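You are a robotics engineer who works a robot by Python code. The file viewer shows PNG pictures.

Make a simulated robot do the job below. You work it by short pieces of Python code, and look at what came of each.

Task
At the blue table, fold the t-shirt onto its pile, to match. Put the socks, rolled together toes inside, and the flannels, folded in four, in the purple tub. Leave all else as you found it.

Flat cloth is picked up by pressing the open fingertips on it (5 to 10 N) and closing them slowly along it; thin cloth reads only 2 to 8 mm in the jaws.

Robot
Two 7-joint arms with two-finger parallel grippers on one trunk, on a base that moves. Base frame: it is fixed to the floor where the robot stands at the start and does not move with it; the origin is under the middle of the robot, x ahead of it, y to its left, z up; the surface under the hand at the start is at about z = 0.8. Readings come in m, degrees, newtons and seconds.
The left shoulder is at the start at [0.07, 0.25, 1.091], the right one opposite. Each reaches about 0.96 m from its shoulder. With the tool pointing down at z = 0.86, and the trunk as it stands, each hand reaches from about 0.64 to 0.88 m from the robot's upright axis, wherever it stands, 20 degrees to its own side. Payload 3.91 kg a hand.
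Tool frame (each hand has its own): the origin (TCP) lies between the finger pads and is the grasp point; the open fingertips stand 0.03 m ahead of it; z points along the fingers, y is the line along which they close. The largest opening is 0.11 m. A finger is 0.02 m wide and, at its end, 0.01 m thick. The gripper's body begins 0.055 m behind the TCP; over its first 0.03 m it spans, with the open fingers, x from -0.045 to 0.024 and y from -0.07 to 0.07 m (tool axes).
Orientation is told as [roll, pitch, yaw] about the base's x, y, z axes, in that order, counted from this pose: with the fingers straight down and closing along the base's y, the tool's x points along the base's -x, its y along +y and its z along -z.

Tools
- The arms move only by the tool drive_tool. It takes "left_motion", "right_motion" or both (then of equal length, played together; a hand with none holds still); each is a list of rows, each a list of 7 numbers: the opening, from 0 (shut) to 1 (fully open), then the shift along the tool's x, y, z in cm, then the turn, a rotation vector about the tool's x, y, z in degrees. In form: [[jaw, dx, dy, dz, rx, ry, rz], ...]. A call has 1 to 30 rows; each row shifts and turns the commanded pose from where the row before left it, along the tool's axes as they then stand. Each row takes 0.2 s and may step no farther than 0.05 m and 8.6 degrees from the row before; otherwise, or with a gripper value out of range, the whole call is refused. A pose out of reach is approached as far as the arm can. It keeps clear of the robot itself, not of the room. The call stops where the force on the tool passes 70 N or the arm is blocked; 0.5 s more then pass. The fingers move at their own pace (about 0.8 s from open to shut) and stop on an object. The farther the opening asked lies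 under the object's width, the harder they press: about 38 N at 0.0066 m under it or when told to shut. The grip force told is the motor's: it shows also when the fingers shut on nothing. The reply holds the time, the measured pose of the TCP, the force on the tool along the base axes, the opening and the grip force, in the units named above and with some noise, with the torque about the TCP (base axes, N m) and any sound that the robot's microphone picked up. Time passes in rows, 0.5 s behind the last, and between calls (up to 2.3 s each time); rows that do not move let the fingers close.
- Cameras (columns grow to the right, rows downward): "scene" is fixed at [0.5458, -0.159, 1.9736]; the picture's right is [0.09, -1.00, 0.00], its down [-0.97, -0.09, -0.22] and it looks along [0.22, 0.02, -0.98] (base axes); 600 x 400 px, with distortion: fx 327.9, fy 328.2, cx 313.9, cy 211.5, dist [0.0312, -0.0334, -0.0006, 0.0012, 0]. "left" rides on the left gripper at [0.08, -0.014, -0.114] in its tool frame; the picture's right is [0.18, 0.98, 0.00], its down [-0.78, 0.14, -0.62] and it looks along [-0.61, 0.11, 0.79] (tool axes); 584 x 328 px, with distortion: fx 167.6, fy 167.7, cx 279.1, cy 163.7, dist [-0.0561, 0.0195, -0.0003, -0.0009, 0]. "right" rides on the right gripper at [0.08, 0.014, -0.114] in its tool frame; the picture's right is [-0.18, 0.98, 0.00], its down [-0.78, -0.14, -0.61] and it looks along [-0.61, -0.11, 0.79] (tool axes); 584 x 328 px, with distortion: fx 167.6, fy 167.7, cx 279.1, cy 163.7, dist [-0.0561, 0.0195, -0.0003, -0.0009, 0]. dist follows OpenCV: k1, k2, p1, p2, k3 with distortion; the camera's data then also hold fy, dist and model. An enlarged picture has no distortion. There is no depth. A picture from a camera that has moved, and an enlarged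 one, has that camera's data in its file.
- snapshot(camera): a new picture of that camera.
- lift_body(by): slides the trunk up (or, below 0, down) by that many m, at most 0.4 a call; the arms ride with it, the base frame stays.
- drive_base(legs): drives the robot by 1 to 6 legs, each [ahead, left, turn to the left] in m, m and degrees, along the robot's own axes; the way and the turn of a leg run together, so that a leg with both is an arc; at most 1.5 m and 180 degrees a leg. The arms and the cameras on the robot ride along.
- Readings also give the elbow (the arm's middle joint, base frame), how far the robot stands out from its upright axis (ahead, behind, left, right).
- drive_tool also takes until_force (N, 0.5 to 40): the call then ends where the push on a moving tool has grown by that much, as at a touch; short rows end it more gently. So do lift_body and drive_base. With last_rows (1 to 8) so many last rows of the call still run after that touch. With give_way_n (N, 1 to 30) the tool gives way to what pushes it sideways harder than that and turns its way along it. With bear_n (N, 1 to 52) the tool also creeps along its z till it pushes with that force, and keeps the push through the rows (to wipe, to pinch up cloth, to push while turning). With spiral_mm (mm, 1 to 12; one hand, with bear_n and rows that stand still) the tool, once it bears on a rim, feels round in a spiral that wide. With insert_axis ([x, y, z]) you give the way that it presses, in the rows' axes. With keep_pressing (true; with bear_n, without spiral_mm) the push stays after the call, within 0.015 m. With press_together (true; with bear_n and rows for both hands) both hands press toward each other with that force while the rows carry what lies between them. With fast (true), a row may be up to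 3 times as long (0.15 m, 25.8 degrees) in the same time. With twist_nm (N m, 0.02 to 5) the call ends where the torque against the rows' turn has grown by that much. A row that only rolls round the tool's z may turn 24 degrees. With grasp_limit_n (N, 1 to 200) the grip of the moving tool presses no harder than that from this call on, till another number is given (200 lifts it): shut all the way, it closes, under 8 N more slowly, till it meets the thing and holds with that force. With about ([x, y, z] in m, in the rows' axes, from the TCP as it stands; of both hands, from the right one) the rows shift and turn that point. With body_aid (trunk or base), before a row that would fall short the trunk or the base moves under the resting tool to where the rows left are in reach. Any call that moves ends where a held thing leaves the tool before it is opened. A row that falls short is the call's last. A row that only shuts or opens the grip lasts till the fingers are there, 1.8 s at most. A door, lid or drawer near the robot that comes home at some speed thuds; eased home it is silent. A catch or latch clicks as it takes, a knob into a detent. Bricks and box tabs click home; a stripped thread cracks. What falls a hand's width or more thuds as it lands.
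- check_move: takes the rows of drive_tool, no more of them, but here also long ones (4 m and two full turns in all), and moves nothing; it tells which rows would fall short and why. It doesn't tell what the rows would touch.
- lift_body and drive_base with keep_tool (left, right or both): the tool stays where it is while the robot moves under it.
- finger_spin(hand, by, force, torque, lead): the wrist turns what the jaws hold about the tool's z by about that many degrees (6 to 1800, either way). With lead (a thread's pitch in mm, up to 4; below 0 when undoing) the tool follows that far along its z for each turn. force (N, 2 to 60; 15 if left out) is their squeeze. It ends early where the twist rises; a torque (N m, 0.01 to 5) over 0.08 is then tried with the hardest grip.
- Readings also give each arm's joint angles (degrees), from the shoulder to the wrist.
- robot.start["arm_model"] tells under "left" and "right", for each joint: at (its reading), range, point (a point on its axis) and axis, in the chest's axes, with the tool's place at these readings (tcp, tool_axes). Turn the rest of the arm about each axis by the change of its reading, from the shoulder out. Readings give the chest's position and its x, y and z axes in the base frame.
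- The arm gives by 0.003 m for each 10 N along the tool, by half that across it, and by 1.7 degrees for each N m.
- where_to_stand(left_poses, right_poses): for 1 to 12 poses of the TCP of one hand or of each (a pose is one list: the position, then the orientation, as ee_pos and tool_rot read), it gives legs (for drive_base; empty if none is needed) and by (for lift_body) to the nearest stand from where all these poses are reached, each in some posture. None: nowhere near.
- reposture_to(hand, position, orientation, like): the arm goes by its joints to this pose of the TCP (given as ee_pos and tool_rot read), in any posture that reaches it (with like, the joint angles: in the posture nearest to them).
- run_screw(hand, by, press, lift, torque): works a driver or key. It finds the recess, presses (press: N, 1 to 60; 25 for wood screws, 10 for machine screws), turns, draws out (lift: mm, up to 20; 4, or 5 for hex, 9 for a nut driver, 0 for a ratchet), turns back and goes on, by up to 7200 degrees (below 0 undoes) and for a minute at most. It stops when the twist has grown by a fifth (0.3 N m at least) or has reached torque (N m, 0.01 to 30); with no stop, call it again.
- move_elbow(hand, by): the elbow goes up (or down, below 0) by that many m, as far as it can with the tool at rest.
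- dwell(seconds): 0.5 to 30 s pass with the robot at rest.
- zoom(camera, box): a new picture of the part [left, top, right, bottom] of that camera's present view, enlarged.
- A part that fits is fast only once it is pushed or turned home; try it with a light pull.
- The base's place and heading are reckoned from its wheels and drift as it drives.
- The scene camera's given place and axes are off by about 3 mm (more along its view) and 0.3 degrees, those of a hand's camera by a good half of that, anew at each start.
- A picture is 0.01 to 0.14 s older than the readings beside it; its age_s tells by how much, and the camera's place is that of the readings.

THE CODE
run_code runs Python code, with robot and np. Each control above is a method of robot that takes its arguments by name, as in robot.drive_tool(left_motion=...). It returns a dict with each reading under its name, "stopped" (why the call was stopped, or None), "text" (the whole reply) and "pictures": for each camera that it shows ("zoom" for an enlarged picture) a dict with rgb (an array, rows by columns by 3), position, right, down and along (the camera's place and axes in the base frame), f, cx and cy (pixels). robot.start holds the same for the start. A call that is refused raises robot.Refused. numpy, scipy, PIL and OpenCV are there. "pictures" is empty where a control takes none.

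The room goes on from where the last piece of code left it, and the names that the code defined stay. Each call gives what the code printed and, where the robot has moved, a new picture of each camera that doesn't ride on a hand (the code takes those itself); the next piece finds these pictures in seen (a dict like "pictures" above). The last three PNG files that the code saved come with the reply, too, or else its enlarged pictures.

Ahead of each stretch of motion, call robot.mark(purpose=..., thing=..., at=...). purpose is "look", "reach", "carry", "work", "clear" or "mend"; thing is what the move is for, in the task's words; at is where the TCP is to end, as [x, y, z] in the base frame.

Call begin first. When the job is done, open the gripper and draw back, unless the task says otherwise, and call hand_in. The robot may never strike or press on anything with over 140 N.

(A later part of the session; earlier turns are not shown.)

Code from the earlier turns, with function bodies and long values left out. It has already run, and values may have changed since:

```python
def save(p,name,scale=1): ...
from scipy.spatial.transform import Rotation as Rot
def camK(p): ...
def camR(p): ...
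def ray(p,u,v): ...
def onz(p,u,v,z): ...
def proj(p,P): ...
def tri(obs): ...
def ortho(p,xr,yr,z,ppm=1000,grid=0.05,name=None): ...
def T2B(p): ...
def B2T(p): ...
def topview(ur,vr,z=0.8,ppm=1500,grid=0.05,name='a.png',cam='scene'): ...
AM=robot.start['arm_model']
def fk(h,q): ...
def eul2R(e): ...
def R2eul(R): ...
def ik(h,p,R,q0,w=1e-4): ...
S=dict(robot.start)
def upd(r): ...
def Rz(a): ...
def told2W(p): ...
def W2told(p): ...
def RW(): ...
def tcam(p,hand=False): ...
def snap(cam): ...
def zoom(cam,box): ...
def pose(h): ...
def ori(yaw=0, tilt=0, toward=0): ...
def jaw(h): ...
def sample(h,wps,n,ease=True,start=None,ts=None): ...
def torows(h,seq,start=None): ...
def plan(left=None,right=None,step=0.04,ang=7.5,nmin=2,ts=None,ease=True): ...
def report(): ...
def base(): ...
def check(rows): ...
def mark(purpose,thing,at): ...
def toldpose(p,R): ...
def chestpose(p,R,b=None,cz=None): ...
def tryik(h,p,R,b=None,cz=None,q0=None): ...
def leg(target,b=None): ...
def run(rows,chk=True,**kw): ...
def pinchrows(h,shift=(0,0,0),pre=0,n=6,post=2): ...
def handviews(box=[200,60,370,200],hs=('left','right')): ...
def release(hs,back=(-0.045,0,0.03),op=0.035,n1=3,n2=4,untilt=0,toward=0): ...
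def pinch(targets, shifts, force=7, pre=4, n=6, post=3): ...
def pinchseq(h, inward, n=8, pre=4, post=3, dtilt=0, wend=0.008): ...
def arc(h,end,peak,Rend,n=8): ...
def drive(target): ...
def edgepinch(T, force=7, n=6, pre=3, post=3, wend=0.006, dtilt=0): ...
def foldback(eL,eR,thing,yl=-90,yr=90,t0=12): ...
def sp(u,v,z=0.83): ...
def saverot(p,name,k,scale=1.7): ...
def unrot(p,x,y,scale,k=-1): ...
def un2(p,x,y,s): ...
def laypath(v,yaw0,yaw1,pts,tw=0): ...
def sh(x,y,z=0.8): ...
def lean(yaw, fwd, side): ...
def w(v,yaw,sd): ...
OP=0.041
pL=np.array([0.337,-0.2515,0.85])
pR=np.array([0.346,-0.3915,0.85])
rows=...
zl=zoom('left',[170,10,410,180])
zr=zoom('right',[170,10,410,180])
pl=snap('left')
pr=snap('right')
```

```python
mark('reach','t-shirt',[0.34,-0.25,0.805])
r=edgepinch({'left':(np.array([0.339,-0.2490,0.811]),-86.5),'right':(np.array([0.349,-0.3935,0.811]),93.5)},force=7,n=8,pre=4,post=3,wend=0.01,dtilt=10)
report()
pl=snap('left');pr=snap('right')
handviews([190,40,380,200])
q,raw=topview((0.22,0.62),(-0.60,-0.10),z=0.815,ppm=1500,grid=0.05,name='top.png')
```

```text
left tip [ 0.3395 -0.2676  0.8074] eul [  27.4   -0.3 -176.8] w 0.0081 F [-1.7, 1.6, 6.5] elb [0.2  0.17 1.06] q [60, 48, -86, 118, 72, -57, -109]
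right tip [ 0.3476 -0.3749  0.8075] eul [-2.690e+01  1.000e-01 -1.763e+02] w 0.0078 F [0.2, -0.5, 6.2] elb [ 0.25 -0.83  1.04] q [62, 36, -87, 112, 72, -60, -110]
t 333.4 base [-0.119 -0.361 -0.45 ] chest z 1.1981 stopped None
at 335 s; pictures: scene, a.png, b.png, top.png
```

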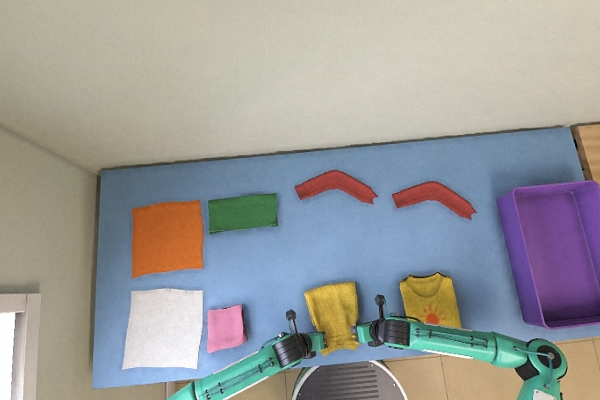

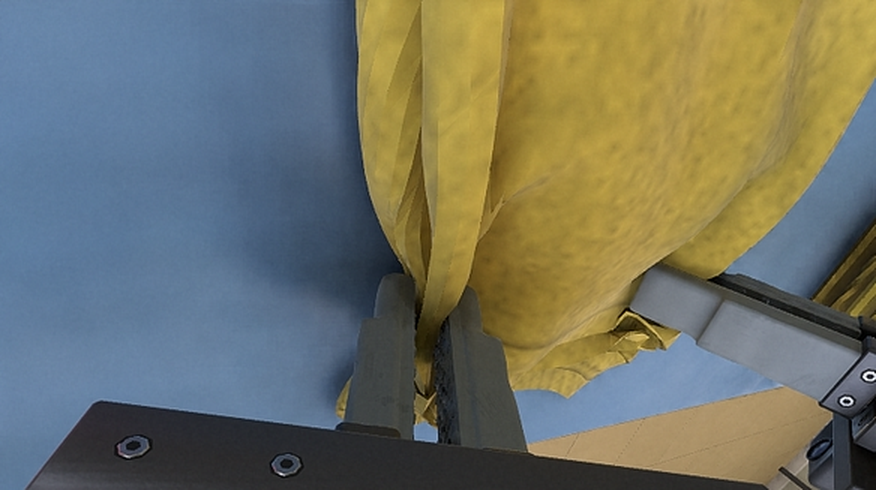

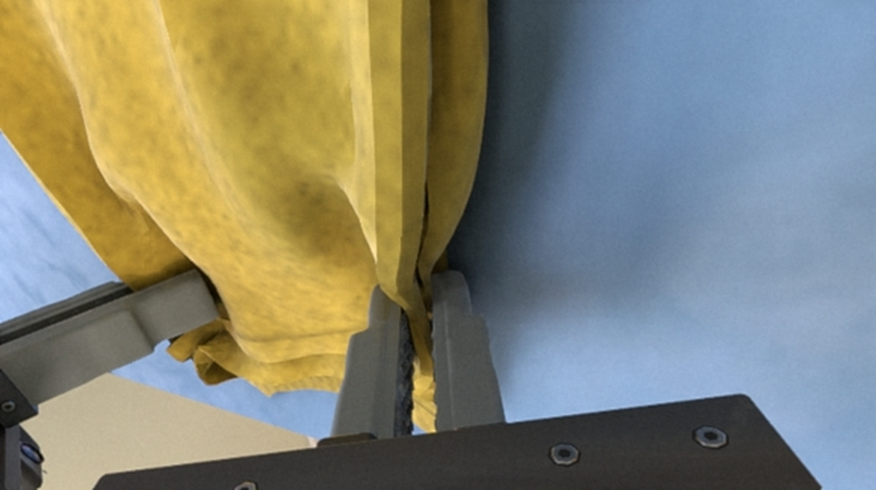

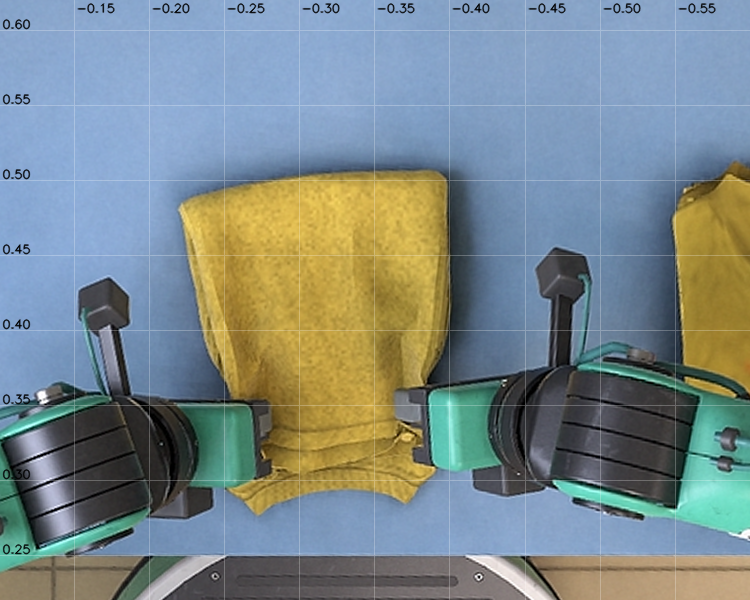

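```python
def flipR(h,psi,tau,az,dl=12):
    a0=np.array([np.cos(np.radians(az)),np.sin(np.radians(az)),0]); s=np.array([-a0[1],a0[0],0]); up=np.array([0,0,1.])
    p=np.radians(psi); t=np.radians(tau); sg=1 if h=='left' else -1
    a=np.cos(p)*a0-np.sin(p)*up; n=np.sin(p)*a0+np.cos(p)*up
    z=-sg*s*np.sin(t)-n*np.cos(t); x=a; y=np.cross(z,x)
    R=np.stack([x,y,z],1)
    return Rot.from_rotvec(a0*np.radians(sg*dl*np.sin(p)**2)).as_matrix()@R
def flipwp(keys,half=0.0538,jaw=0):
    out={'left':[],'right':[]}
    for G,psi,tau,az in keys:
        s=np.array([-np.sin(np.radians(az)),np.cos(np.radians(az)),0])
        out['left'].append((np.array(G)+s*half,flipR('left',psi,tau,az),jaw))
        out['right'].append((np.array(G)-s*half,flipR('right',psi,tau,az),jaw))
    return out
for h in('left','right'):
    p,R=pose(h); print(h,np.degrees(np.linalg.norm(Rot.from_matrix(R.T@flipR(h,0,27,3.5)).as_rotvec())), flipR(h,90,90,0)[:,2])
keys=[((0.3436,-0.3212,0.8075),0,27,4),((0.350,-0.321,0.86),20,42,4),((0.365,-0.325,0.92),48,62,4),((0.36,-0.35,0.99),78,82,3.5),((0.33,-0.45,1.025),90,90,3),((0.30,-0.60,1.025),95,93,2),((0.30,-0.639,1.0),105,98,2),((0.35,-0.639,0.955),125,110,2),((0.40,-0.638,0.90),150,124,2),((0.436,-0.637,0.84),180,135,2)]
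wp=flipwp(keys)
for h in('left','right'):
    q=np.array(S[h+'_joints'] if h+'_joints' in S else [0]*7,float) if False else None
print([k for k in S.keys()])
```

```text
left 0.5585477947745026 [-6.12323400e-17 -9.78147601e-01 -2.07911691e-01]
right 0.2060917419490478 [-6.12323400e-17  9.78147601e-01 -2.07911691e-01]
['stopped', 'text', 'time_s', 'left_ee_pos', 'left_tool_rot', 'left_wrist_force', 'left_torque', 'left_gripper_width', 'left_finger_force', 'left_joint angles', 'left_elbow', 'right_ee_pos', 'right_tool_rot', 'right_wrist_force', 'right_torque', 'right_gripper_width', 'right_finger_force', 'right_joint angles', 'right_elbow', 'trunk travel left (down, up)', 'robot x, y, heading', 'stands out', 'chest position', 'chest axes', 'pictures', 'arm_model', "left joints allow a turn about the tool's z of", "right joints allow a turn about the tool's z of", 'left_mean force', 'right_mean force']
at 335 s; pictures: none, as the robot has not moved
```

```python
def walk(h,wps,b=None,cz=None,q0=None):
    b=base() if b is None else b; cz=S['chest position'][2] if cz is None else cz
    q=np.array(S[h+'_joint angles'],float) if q0 is None else q0
    for w in wps:
        q,e,el=tryik(h,np.array(w[0],float),w[1],b,cz,q)
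        wr=Rz(b[2])@fk(h,q)[2][5]+[b[0],b[1],cz]
        cam=np.array(w[0])+w[1]@np.array([0.08,0,-0.144])
        print(h,np.round(w[0],3),'err',np.round(e,4),'q',q.round().astype(int).tolist(),'el',el.round(2),'wr',wr.round(2),'camz',cam[2].round(3))
for h in('left','right'):
    walk(h,wp[h])
print(AM['left']['range'])
rows=plan(left=wp['left'][1:],right=wp['right'][1:],step=0.035,ang=8)
print(len(rows['left']))
def coarse(wp): return {h:torows(h,w) for h,w in wp.items()}
print(check(coarse({h:wp[h][1:] for h in wp})))
```

```text
left [ 0.34  -0.268  0.808] err 0.0 q [60, 48, -86, 118, 71, -57, -108] el [0.19 0.17 1.06] wr [ 0.33 -0.17  1.  ] camz 0.936
left [ 0.346 -0.267  0.86 ] err 0.0 q [55, 50, -75, 110, 104, -60, -122] el [0.18 0.18 1.05] wr [ 0.39 -0.12  1.02] camz 0.936
left [ 0.361 -0.271  0.92 ] err 0.0 q [51, 51, -67, 104, 129, -61, -115] el [0.16 0.18 1.04] wr [ 0.42 -0.08  1.01] camz 0.921
left [ 0.357 -0.296  0.99 ] err 0.0 q [51, 56, -68, 115, 139, -41, -87] el [0.14 0.21 1.06] wr [ 0.37 -0.08  1.04] camz 0.946
left [ 0.327 -0.396  1.025] err 0.0 q [76, 49, -97, 125, 138, -9, -67] el [0.22 0.17 1.13] wr [ 0.31 -0.18  1.07] camz 0.977
left [ 0.298 -0.546  1.025] err 0.0 q [88, 22, -110, 121, 154, 17, -68] el [0.33 0.02 1.18] wr [ 0.28 -0.33  1.07] camz 0.977
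left [ 0.298 -0.585  1.   ] err 0.0 q [86, 15, -111, 118, 161, 26, -65] el [ 0.34 -0.03  1.16] wr [ 0.26 -0.37  1.05] camz 0.957
left [ 0.348 -0.585  0.955] err 0.0 q [92, 9, -120, 113, 162, 34, -36] el [ 0.35 -0.07  1.21] wr [ 0.28 -0.39  1.03] camz 0.937
left [ 0.398 -0.584  0.9  ] err 0.0 q [105, -4, -135, 102, 162, 27, 9] el [ 0.34 -0.16  1.29] wr [ 0.33 -0.41  1.02] camz 0.936
left [ 0.434 -0.583  0.84 ] err 0.0 q [97, -3, -132, 82, 162, -9, 27] el [ 0.35 -0.15  1.23] wr [ 0.42 -0.43  1.  ] camz 0.942
right [ 0.347 -0.375  0.808] err 0.0 q [61, 35, -87, 111, 73, -60, -111] el [ 0.24 -0.83  1.04] wr [ 0.35 -0.47  1.  ] camz 0.936
right [ 0.354 -0.375  0.86 ] err 0.0 q [57, 36, -75, 102, 102, -65, -122] el [ 0.23 -0.83  1.02] wr [ 0.42 -0.51  1.02] camz 0.936
right [ 0.369 -0.379  0.92 ] err 0.0 q [53, 37, -67, 96, 124, -68, -113] el [ 0.21 -0.84  1.01] wr [ 0.45 -0.56  1.01] camz 0.921
right [ 0.363 -0.404  0.99 ] err 0.0 q [52, 48, -65, 108, 136, -50, -86] el [ 0.17 -0.9   1.03] wr [ 0.4  -0.61  1.04] camz 0.946
right [ 0.333 -0.504  1.025] err 0.0 q [47, 67, -61, 118, 147, -47, -82] el [ 0.07 -0.98  1.09] wr [ 0.34 -0.72  1.07] camz 0.977
right [ 0.302 -0.654  1.025] err 0.0001 q [4, 85, -21, 114, 162, -61, -94] el [-0.04 -1.01  1.16] wr [ 0.29 -0.87  1.07] camz 0.977
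right [ 0.302 -0.693  1.   ] err 0.0 q [-26, 78, 11, 112, 154, -64, -81] el [-0.08 -1.    1.12] wr [ 0.28 -0.91  1.05] camz 0.957
right [ 0.352 -0.693  0.955] err 0.0 q [-10, 76, -7, 109, 146, -53, -58] el [-0.05 -1.    1.1 ] wr [ 0.29 -0.89  1.03] camz 0.937
right [ 0.402 -0.692  0.9  ] err 0.0 q [13, 70, -25, 104, 123, -55, -19] el [-0.01 -0.98  1.06] wr [ 0.34 -0.87  1.02] camz 0.936
right [ 0.438 -0.691  0.84 ] err 0.0 q [34, 57, -40, 88, 108, -77, 10] el [ 0.08 -0.94  1.02] wr [ 0.44 -0.85  1.  ] camz 0.942
[[-66.0, 170.0], [-23.0, 147.0], [-147.0, 147.0], [2.0, 144.0], [-164.0, 164.0], [-115.0, 115.0], [-172.0, 172.0]]
54
every row is in reach
at 335 s; pictures: scene
```

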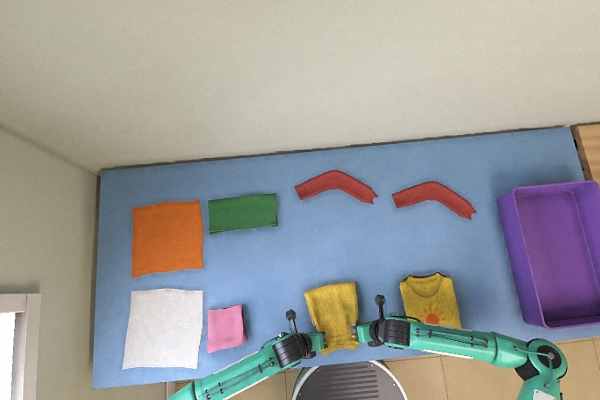

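```python
mark('carry','t-shirt',[0.434,-0.583,0.84])
w0=flipwp([((0.346,-0.321,0.83),8,32,4),keys[1]])
r=run(plan(left=w0['left'],right=w0['right'],step=0.02,ang=6))
report()
pl=snap('left');pr=snap('right')
save(pl,'l.png',2);save(pr,'r.png',2)
q,raw=topview((0.22,0.62),(-0.60,-0.10),z=0.83,ppm=1500,grid=0.05,name='top.png')
```

```text
left tip [ 0.3458 -0.2675  0.8566] eul [  40.3  -20.  -175.4] w 0.0078 F [-0.7, -0.2, -0.6] elb [0.18 0.18 1.06] q [58, 50, -78, 110, 104, -58, -122]
right tip [ 0.3547 -0.3745  0.8574] eul [ -40.6  -20.3 -176.1] w 0.007 F [-0.8, 0.7, -0.2] elb [ 0.24 -0.84  1.03] q [59, 37, -77, 103, 103, -64, -123]
t 337.3 base [-0.119 -0.361 -0.45 ] chest z 1.1981 stopped None
at 338 s; pictures: scene, l.png, r.png, top.png
```

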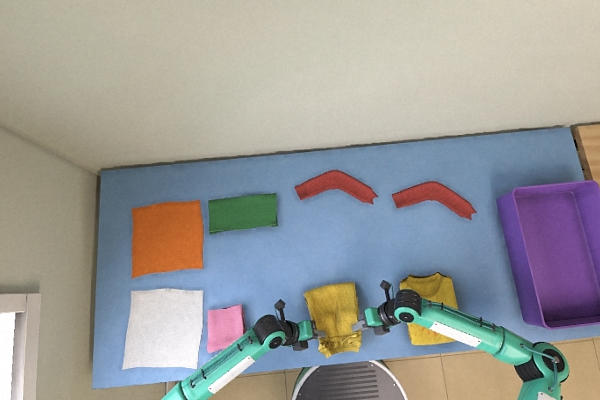

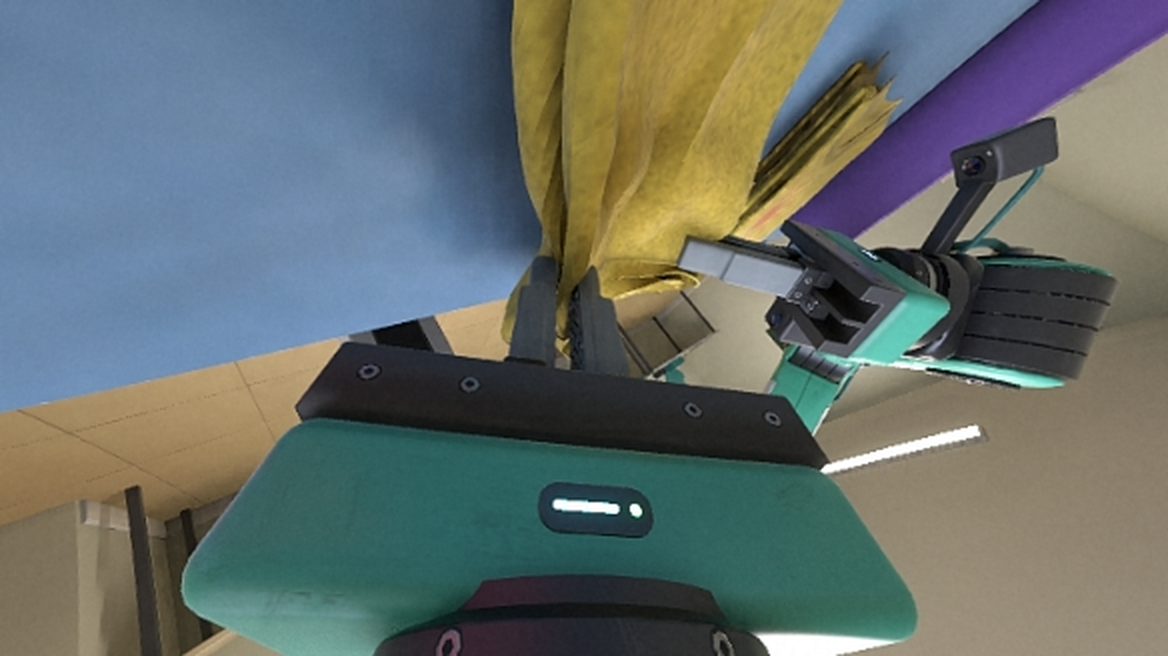

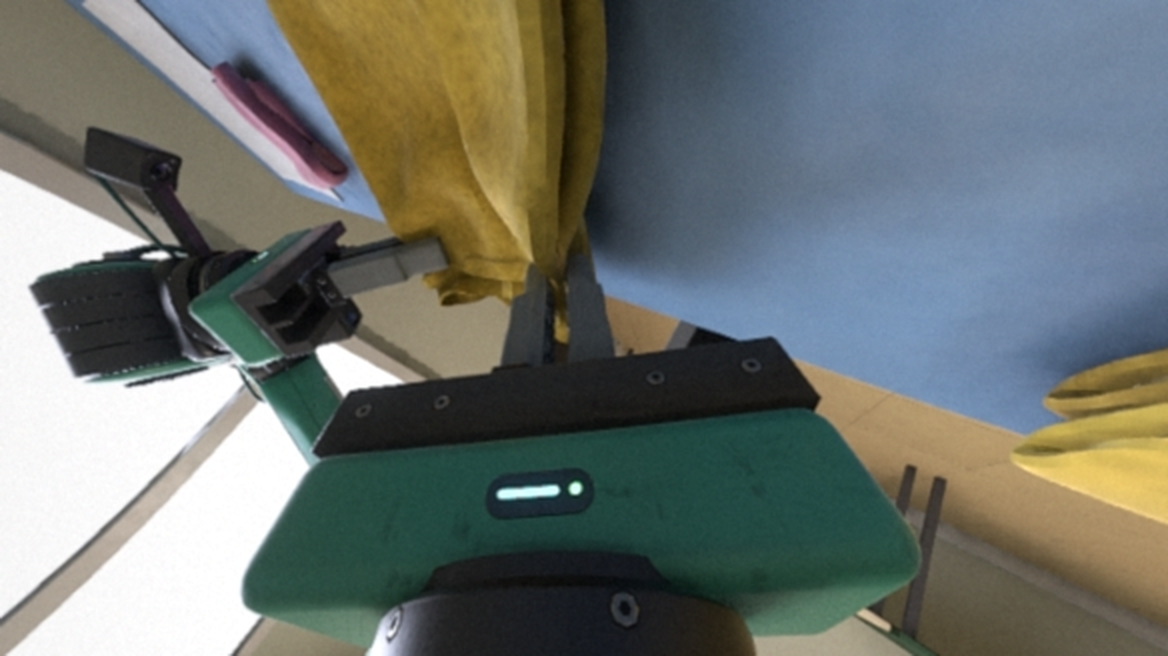

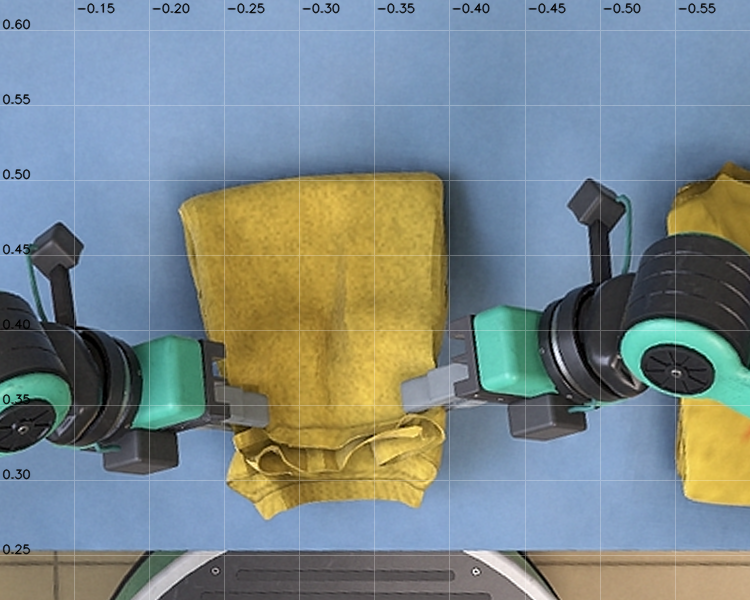

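```python
handviews([220,70,350,190])
z=zoom('scene',[295,275,385,365]); save(z,'z.png',1.5)
```

```text
at 338 s; pictures: a.png, b.png, z.png
```

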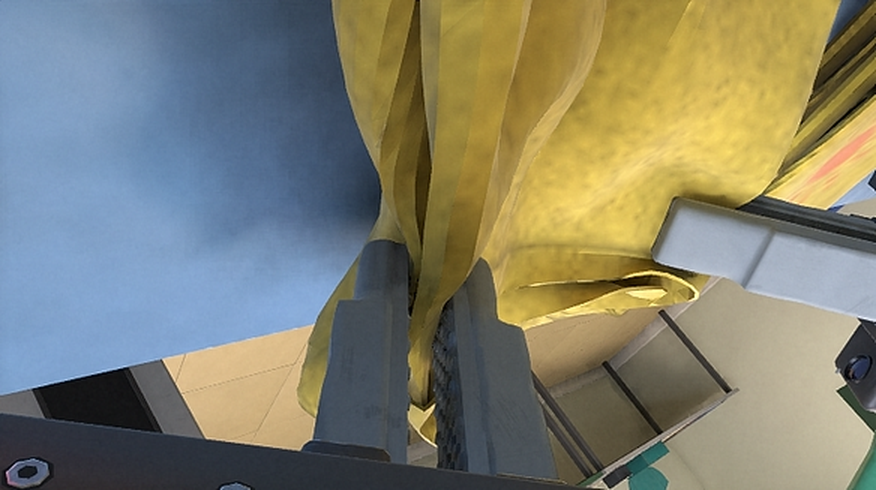

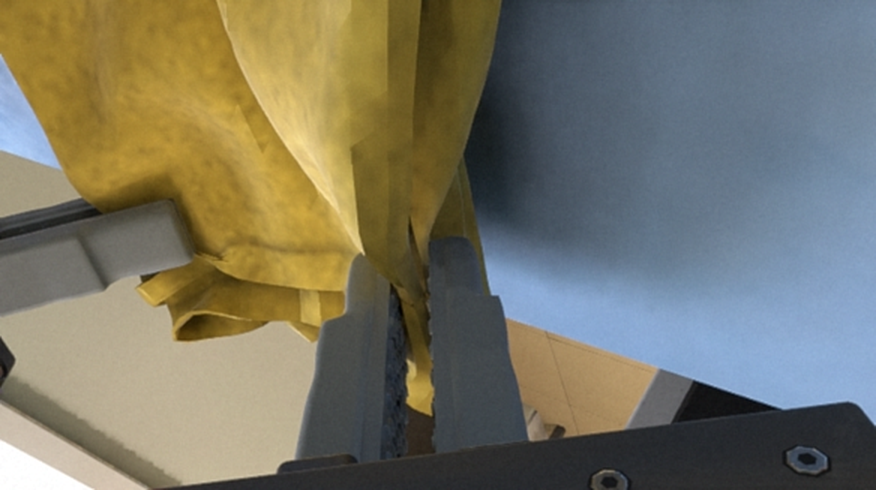

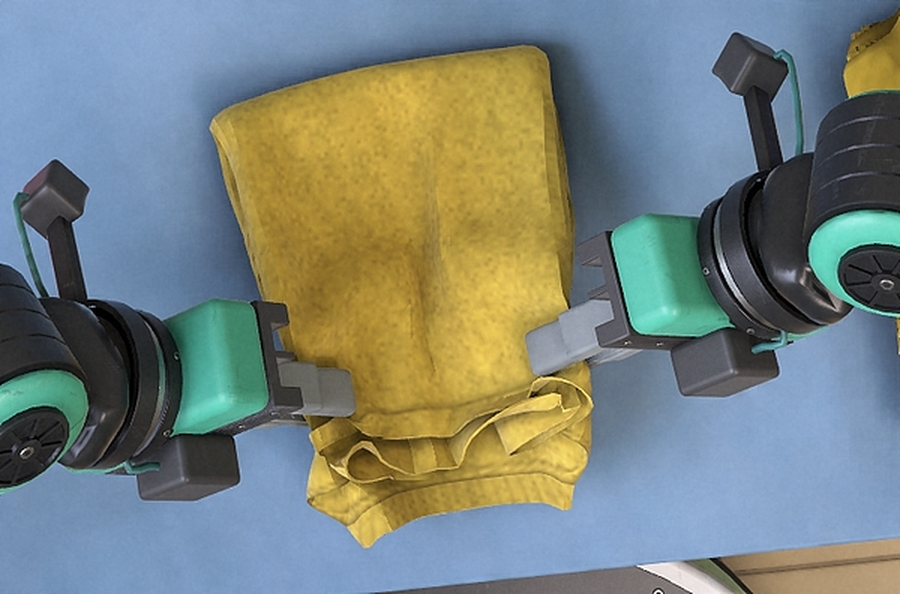

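```python
k2=[((0.362,-0.323,0.92),48,62,4),((0.358,-0.34,0.99),78,82,3.5),((0.335,-0.44,1.022),90,90,3),((0.312,-0.58,1.022),96,93,2),((0.305,-0.639,1.012),102,97,2)]
w=flipwp(k2)
rows=plan(left=w['left'],right=w['right'],step=0.04,ang=8)
print(len(rows['left']))
r=run(rows)
report()
pl=snap('left');pr=snap('right')
save(pl,'l.png',2);save(pr,'r.png',2)
z=zoom('scene',[375,260,485,370]); save(z,'z.png',1.5)
```

```text
25
left tip [ 0.303  -0.5864  1.0111] eul [-37.  -73.4 -42.6] w 0.0075 F [-1.6, -0.7, 0.2] elb [ 0.35 -0.06  1.24] q [97, 10, -119, 118, 148, 29, -46]
right tip [ 0.3051 -0.6927  1.013 ] eul [ 38.4 -73.6  45.4] w 0.007 F [-1.9, 1.3, 0.3] elb [-0.07 -1.    1.13] q [-29, 80, 15, 112, 156, -65, -84]
t 344.5 base [-0.119 -0.361 -0.45 ] chest z 1.1977 stopped None
at 346 s; pictures: scene, l.png, r.png, z.png
```

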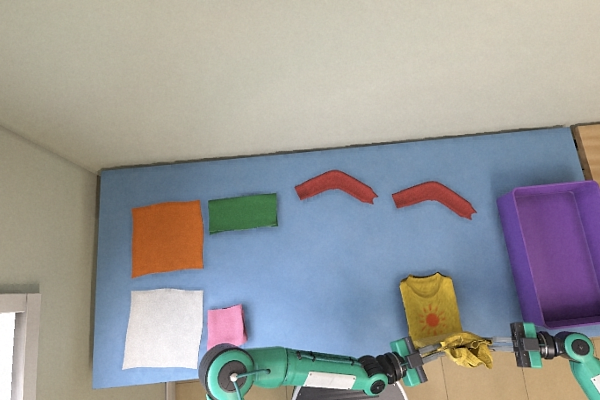

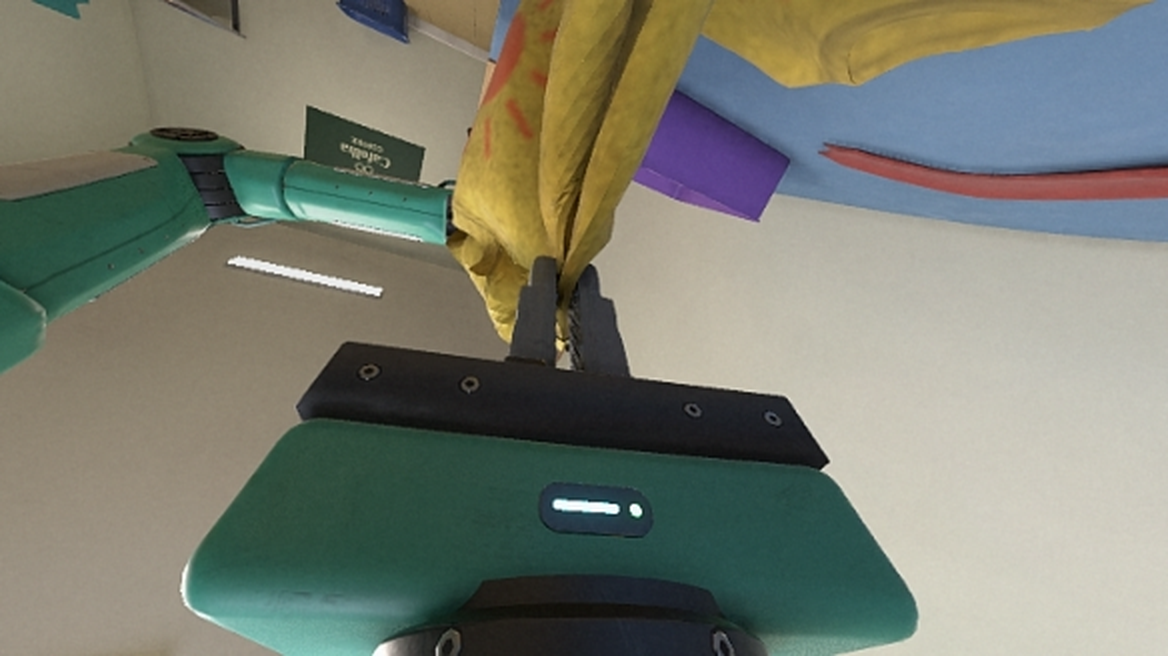

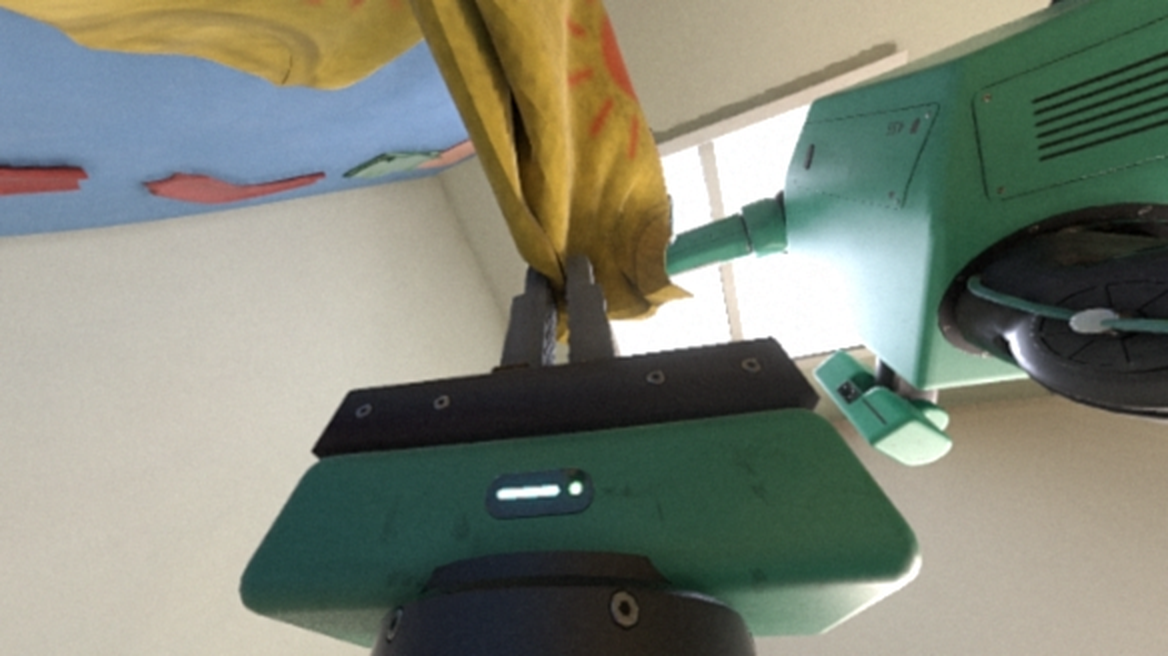

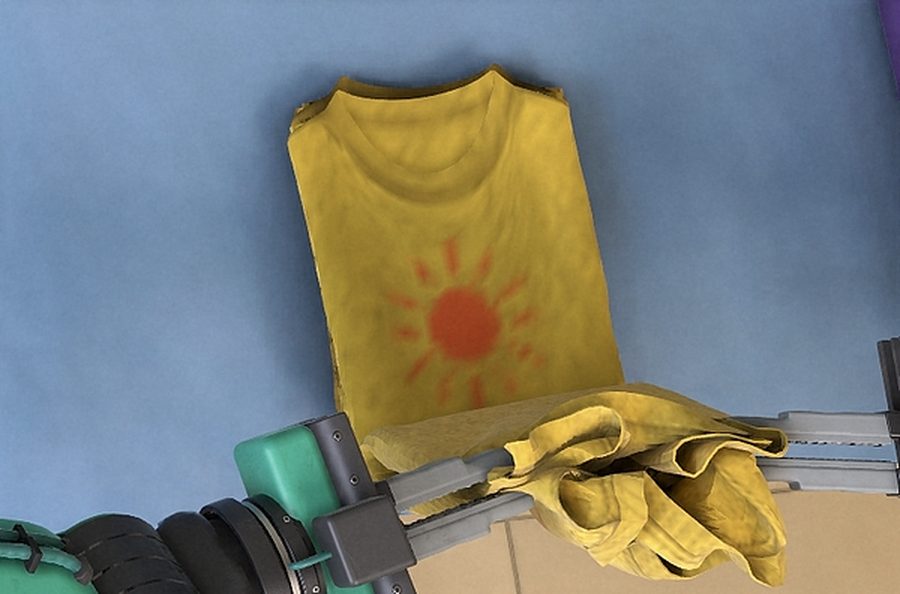

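```python
for xy in [(362,442),(375,432),(500,407),(635,384),(660,386)]:
    print(xy,[onz(z,xy[0]/1.5,xy[1]/1.5,zz).round(3) for zz in (0.86,0.88)])
q,raw=topview((0.2,0.56),(-0.85,-0.45),z=0.86,ppm=2000,grid=0.02,name='top.png')
print(pl['position'],pr['position'])
```

```text
(362, 442) [array([ 0.301, -0.555,  0.86 ]), array([ 0.305, -0.55 ,  0.88 ])]
(375, 432) [array([ 0.306, -0.564,  0.86 ]), array([ 0.309, -0.558,  0.88 ])]
(500, 407) [array([ 0.312, -0.64 ,  0.86 ]), array([ 0.316, -0.633,  0.88 ])]
(635, 384) [array([ 0.317, -0.722,  0.86 ]), array([ 0.321, -0.713,  0.88 ])]
(660, 386) [array([ 0.315, -0.736,  0.86 ]), array([ 0.318, -0.728,  0.88 ])]
[ 0.25040237 -0.43640027  0.9702    ] [ 0.26310401 -0.84610504  0.9697    ]
at 346 s; pictures: top.png
```

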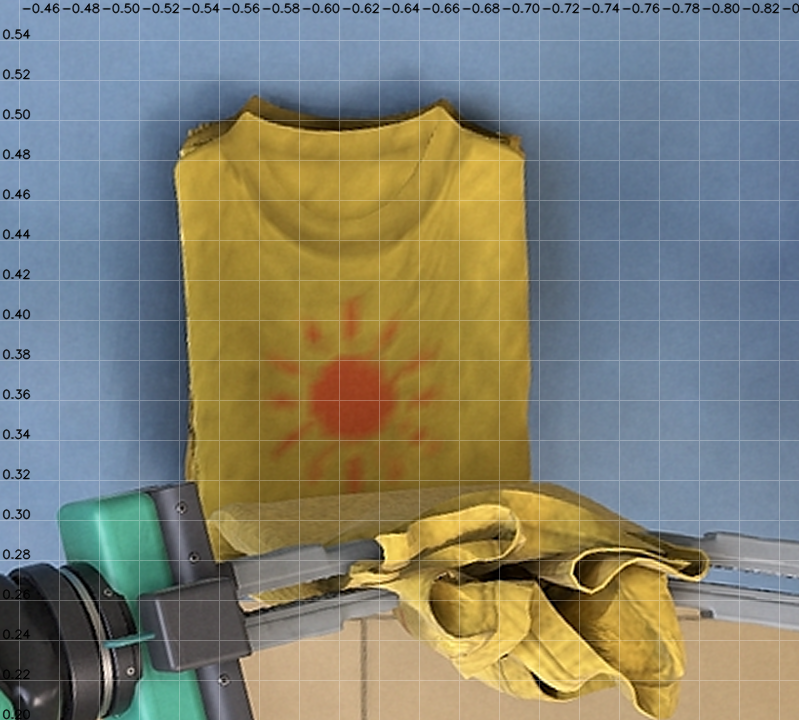

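```python
k3=[((0.299,-0.6405,0.990),110,101,2),((0.327,-0.640,0.966),124,109,2),((0.372,-0.639,0.935),142,119,2)]
w=flipwp(k3,half=0.0565)
rows=plan(left=w['left'],right=w['right'],step=0.02,ang=6)
print(len(rows['left']))
r=run(rows)
report()
pl=snap('left');pr=snap('right')
save(pl,'l.png',2);save(pr,'r.png',2)
q,raw=topview((0.2,0.56),(-0.85,-0.45),z=0.835,ppm=2000,grid=0.02,name='top.png')
```

```text
10
left tip [ 0.37   -0.5832  0.9355] eul [-55.8 -37.6  -1.4] w 0.0075 F [-1.8, -1.3, 0.5] elb [ 0.34 -0.13  1.29] q [105, 0, -131, 110, 163, 33, -3]
right tip [ 0.373  -0.6952  0.9348] eul [ 54.8 -37.7   5.7] w 0.007 F [-2.2, 1.9, 0.3] elb [-0.04 -1.    1.1 ] q [-2, 76, -12, 109, 133, -52, -32]
t 348.0 base [-0.119 -0.361 -0.45 ] chest z 1.1982 stopped None
at 349 s; pictures: scene, l.png, r.png, top.png
```

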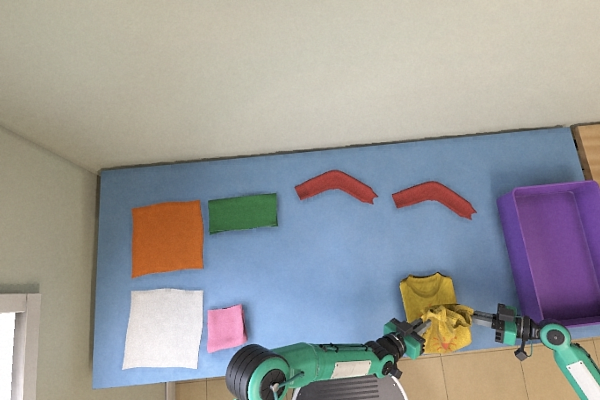

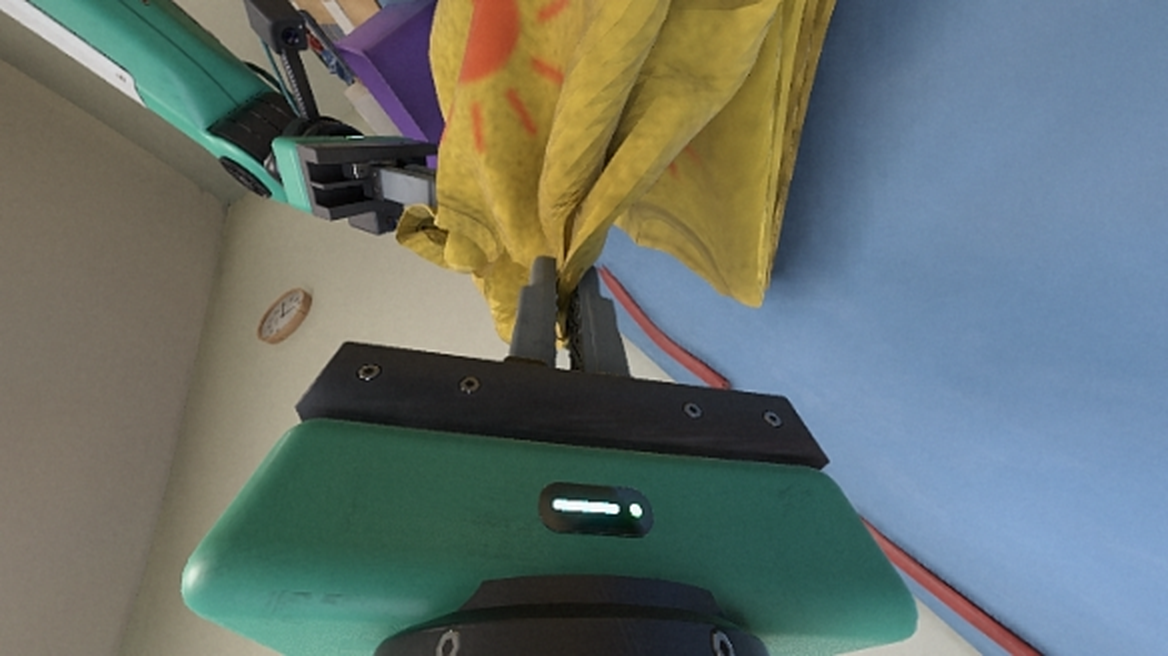

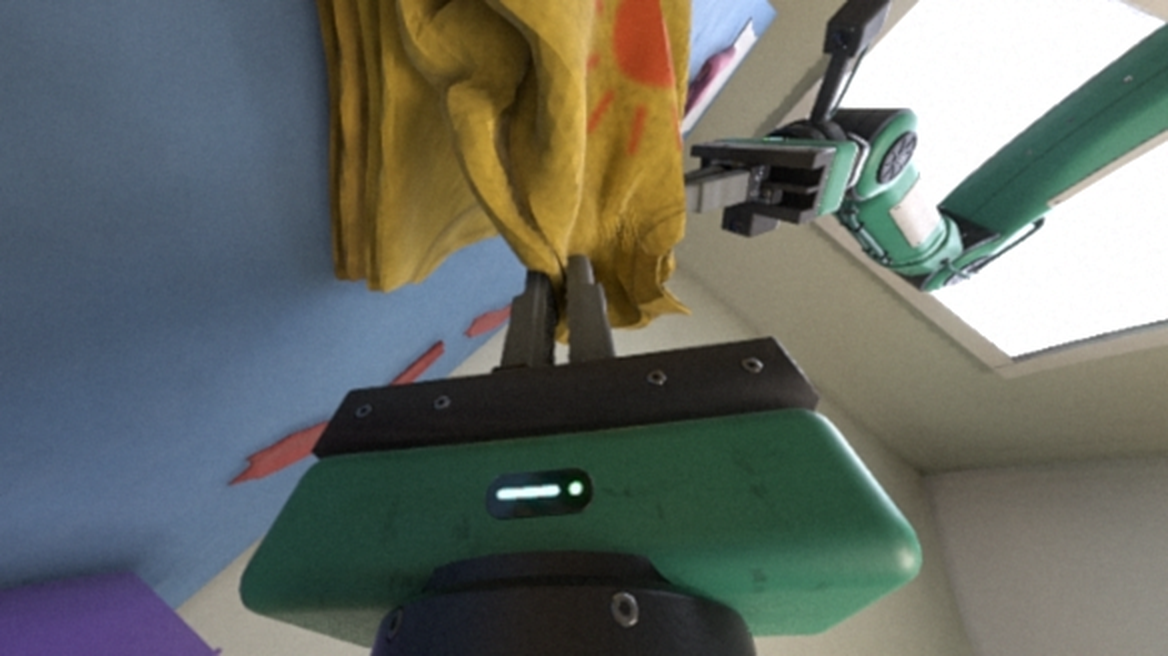

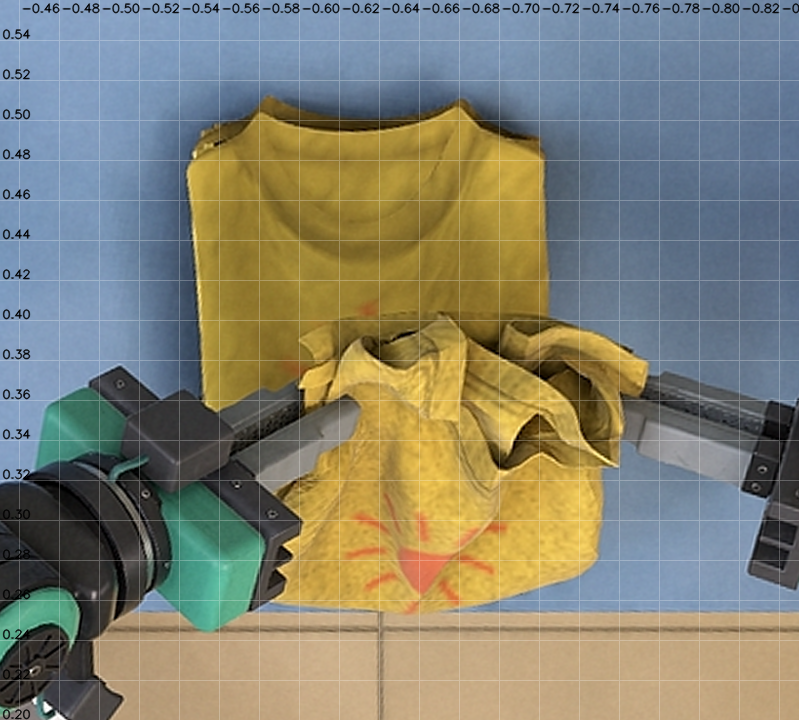

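```python
z=zoom('scene',[405,285,485,365]); save(z,'z.png',1.5)
a=zoom('left',[180,0,440,170]); save(a,'a.png',1.7)
b=zoom('right',[140,0,400,170]); save(b,'b.png',1.7)
```

```text
at 349 s; pictures: z.png, a.png, b.png
```

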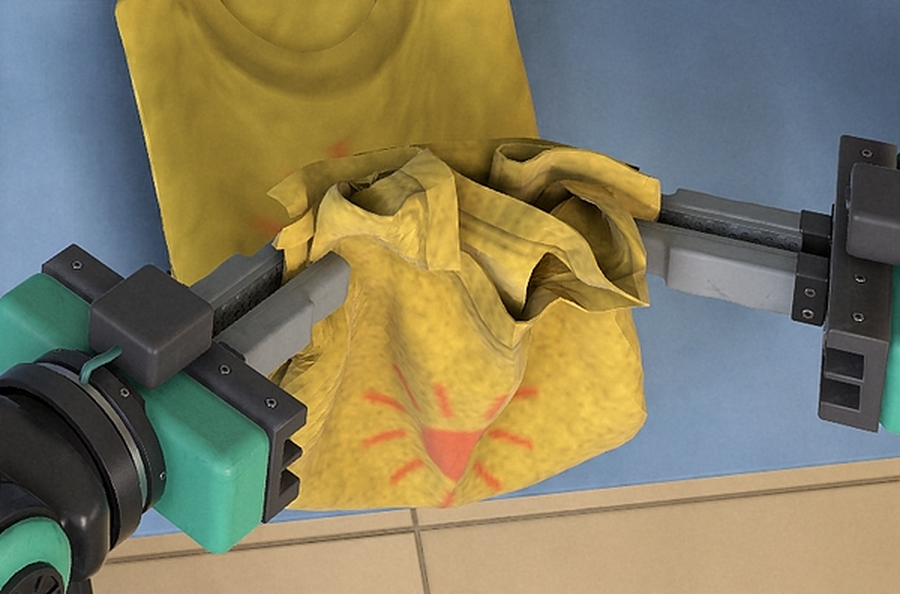

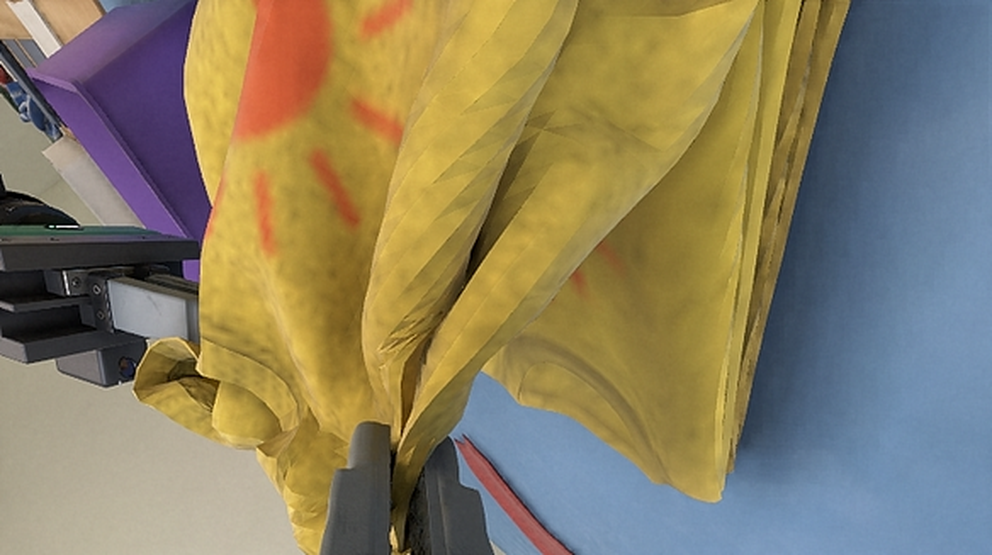

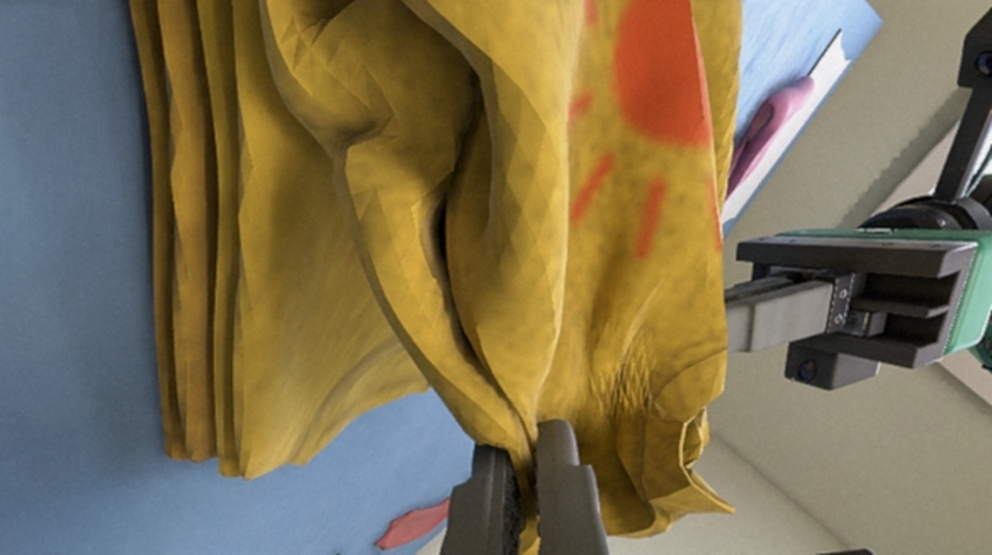

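```python
k4=[((0.412,-0.638,0.900),161,127,2),((0.437,-0.637,0.866),178,133,2)]
w=flipwp(k4,half=0.0595)
rows=plan(left=w['left'],right=w['right'],step=0.02,ang=6)
print(len(rows['left']))
r=run(rows)
report()
pl=snap('left');pr=snap('right')
save(pl,'l.png',2);save(pr,'r.png',2)
q,raw=topview((0.2,0.56),(-0.85,-0.45),z=0.84,ppm=2000,grid=0.02,name='top.png')
```

```text
8
left tip [ 0.4344 -0.5775  0.8655] eul [-46.8  -2.    2.2] w 0.0075 F [-0.8, -2.5, -0.3] elb [ 0.35 -0.13  1.25] q [99, -1, -131, 87, 154, -6, 33]
right tip [ 0.4384 -0.696   0.8655] eul [47.1 -1.9  2. ] w 0.007 F [-2.1, 3.0, 0.2] elb [ 0.08 -0.95  1.03] q [33, 60, -38, 90, 111, -77, 9]
t 351.4 base [-0.119 -0.361 -0.45 ] chest z 1.1977 stopped None
at 354 s; pictures: scene, l.png, r.png, top.png
```

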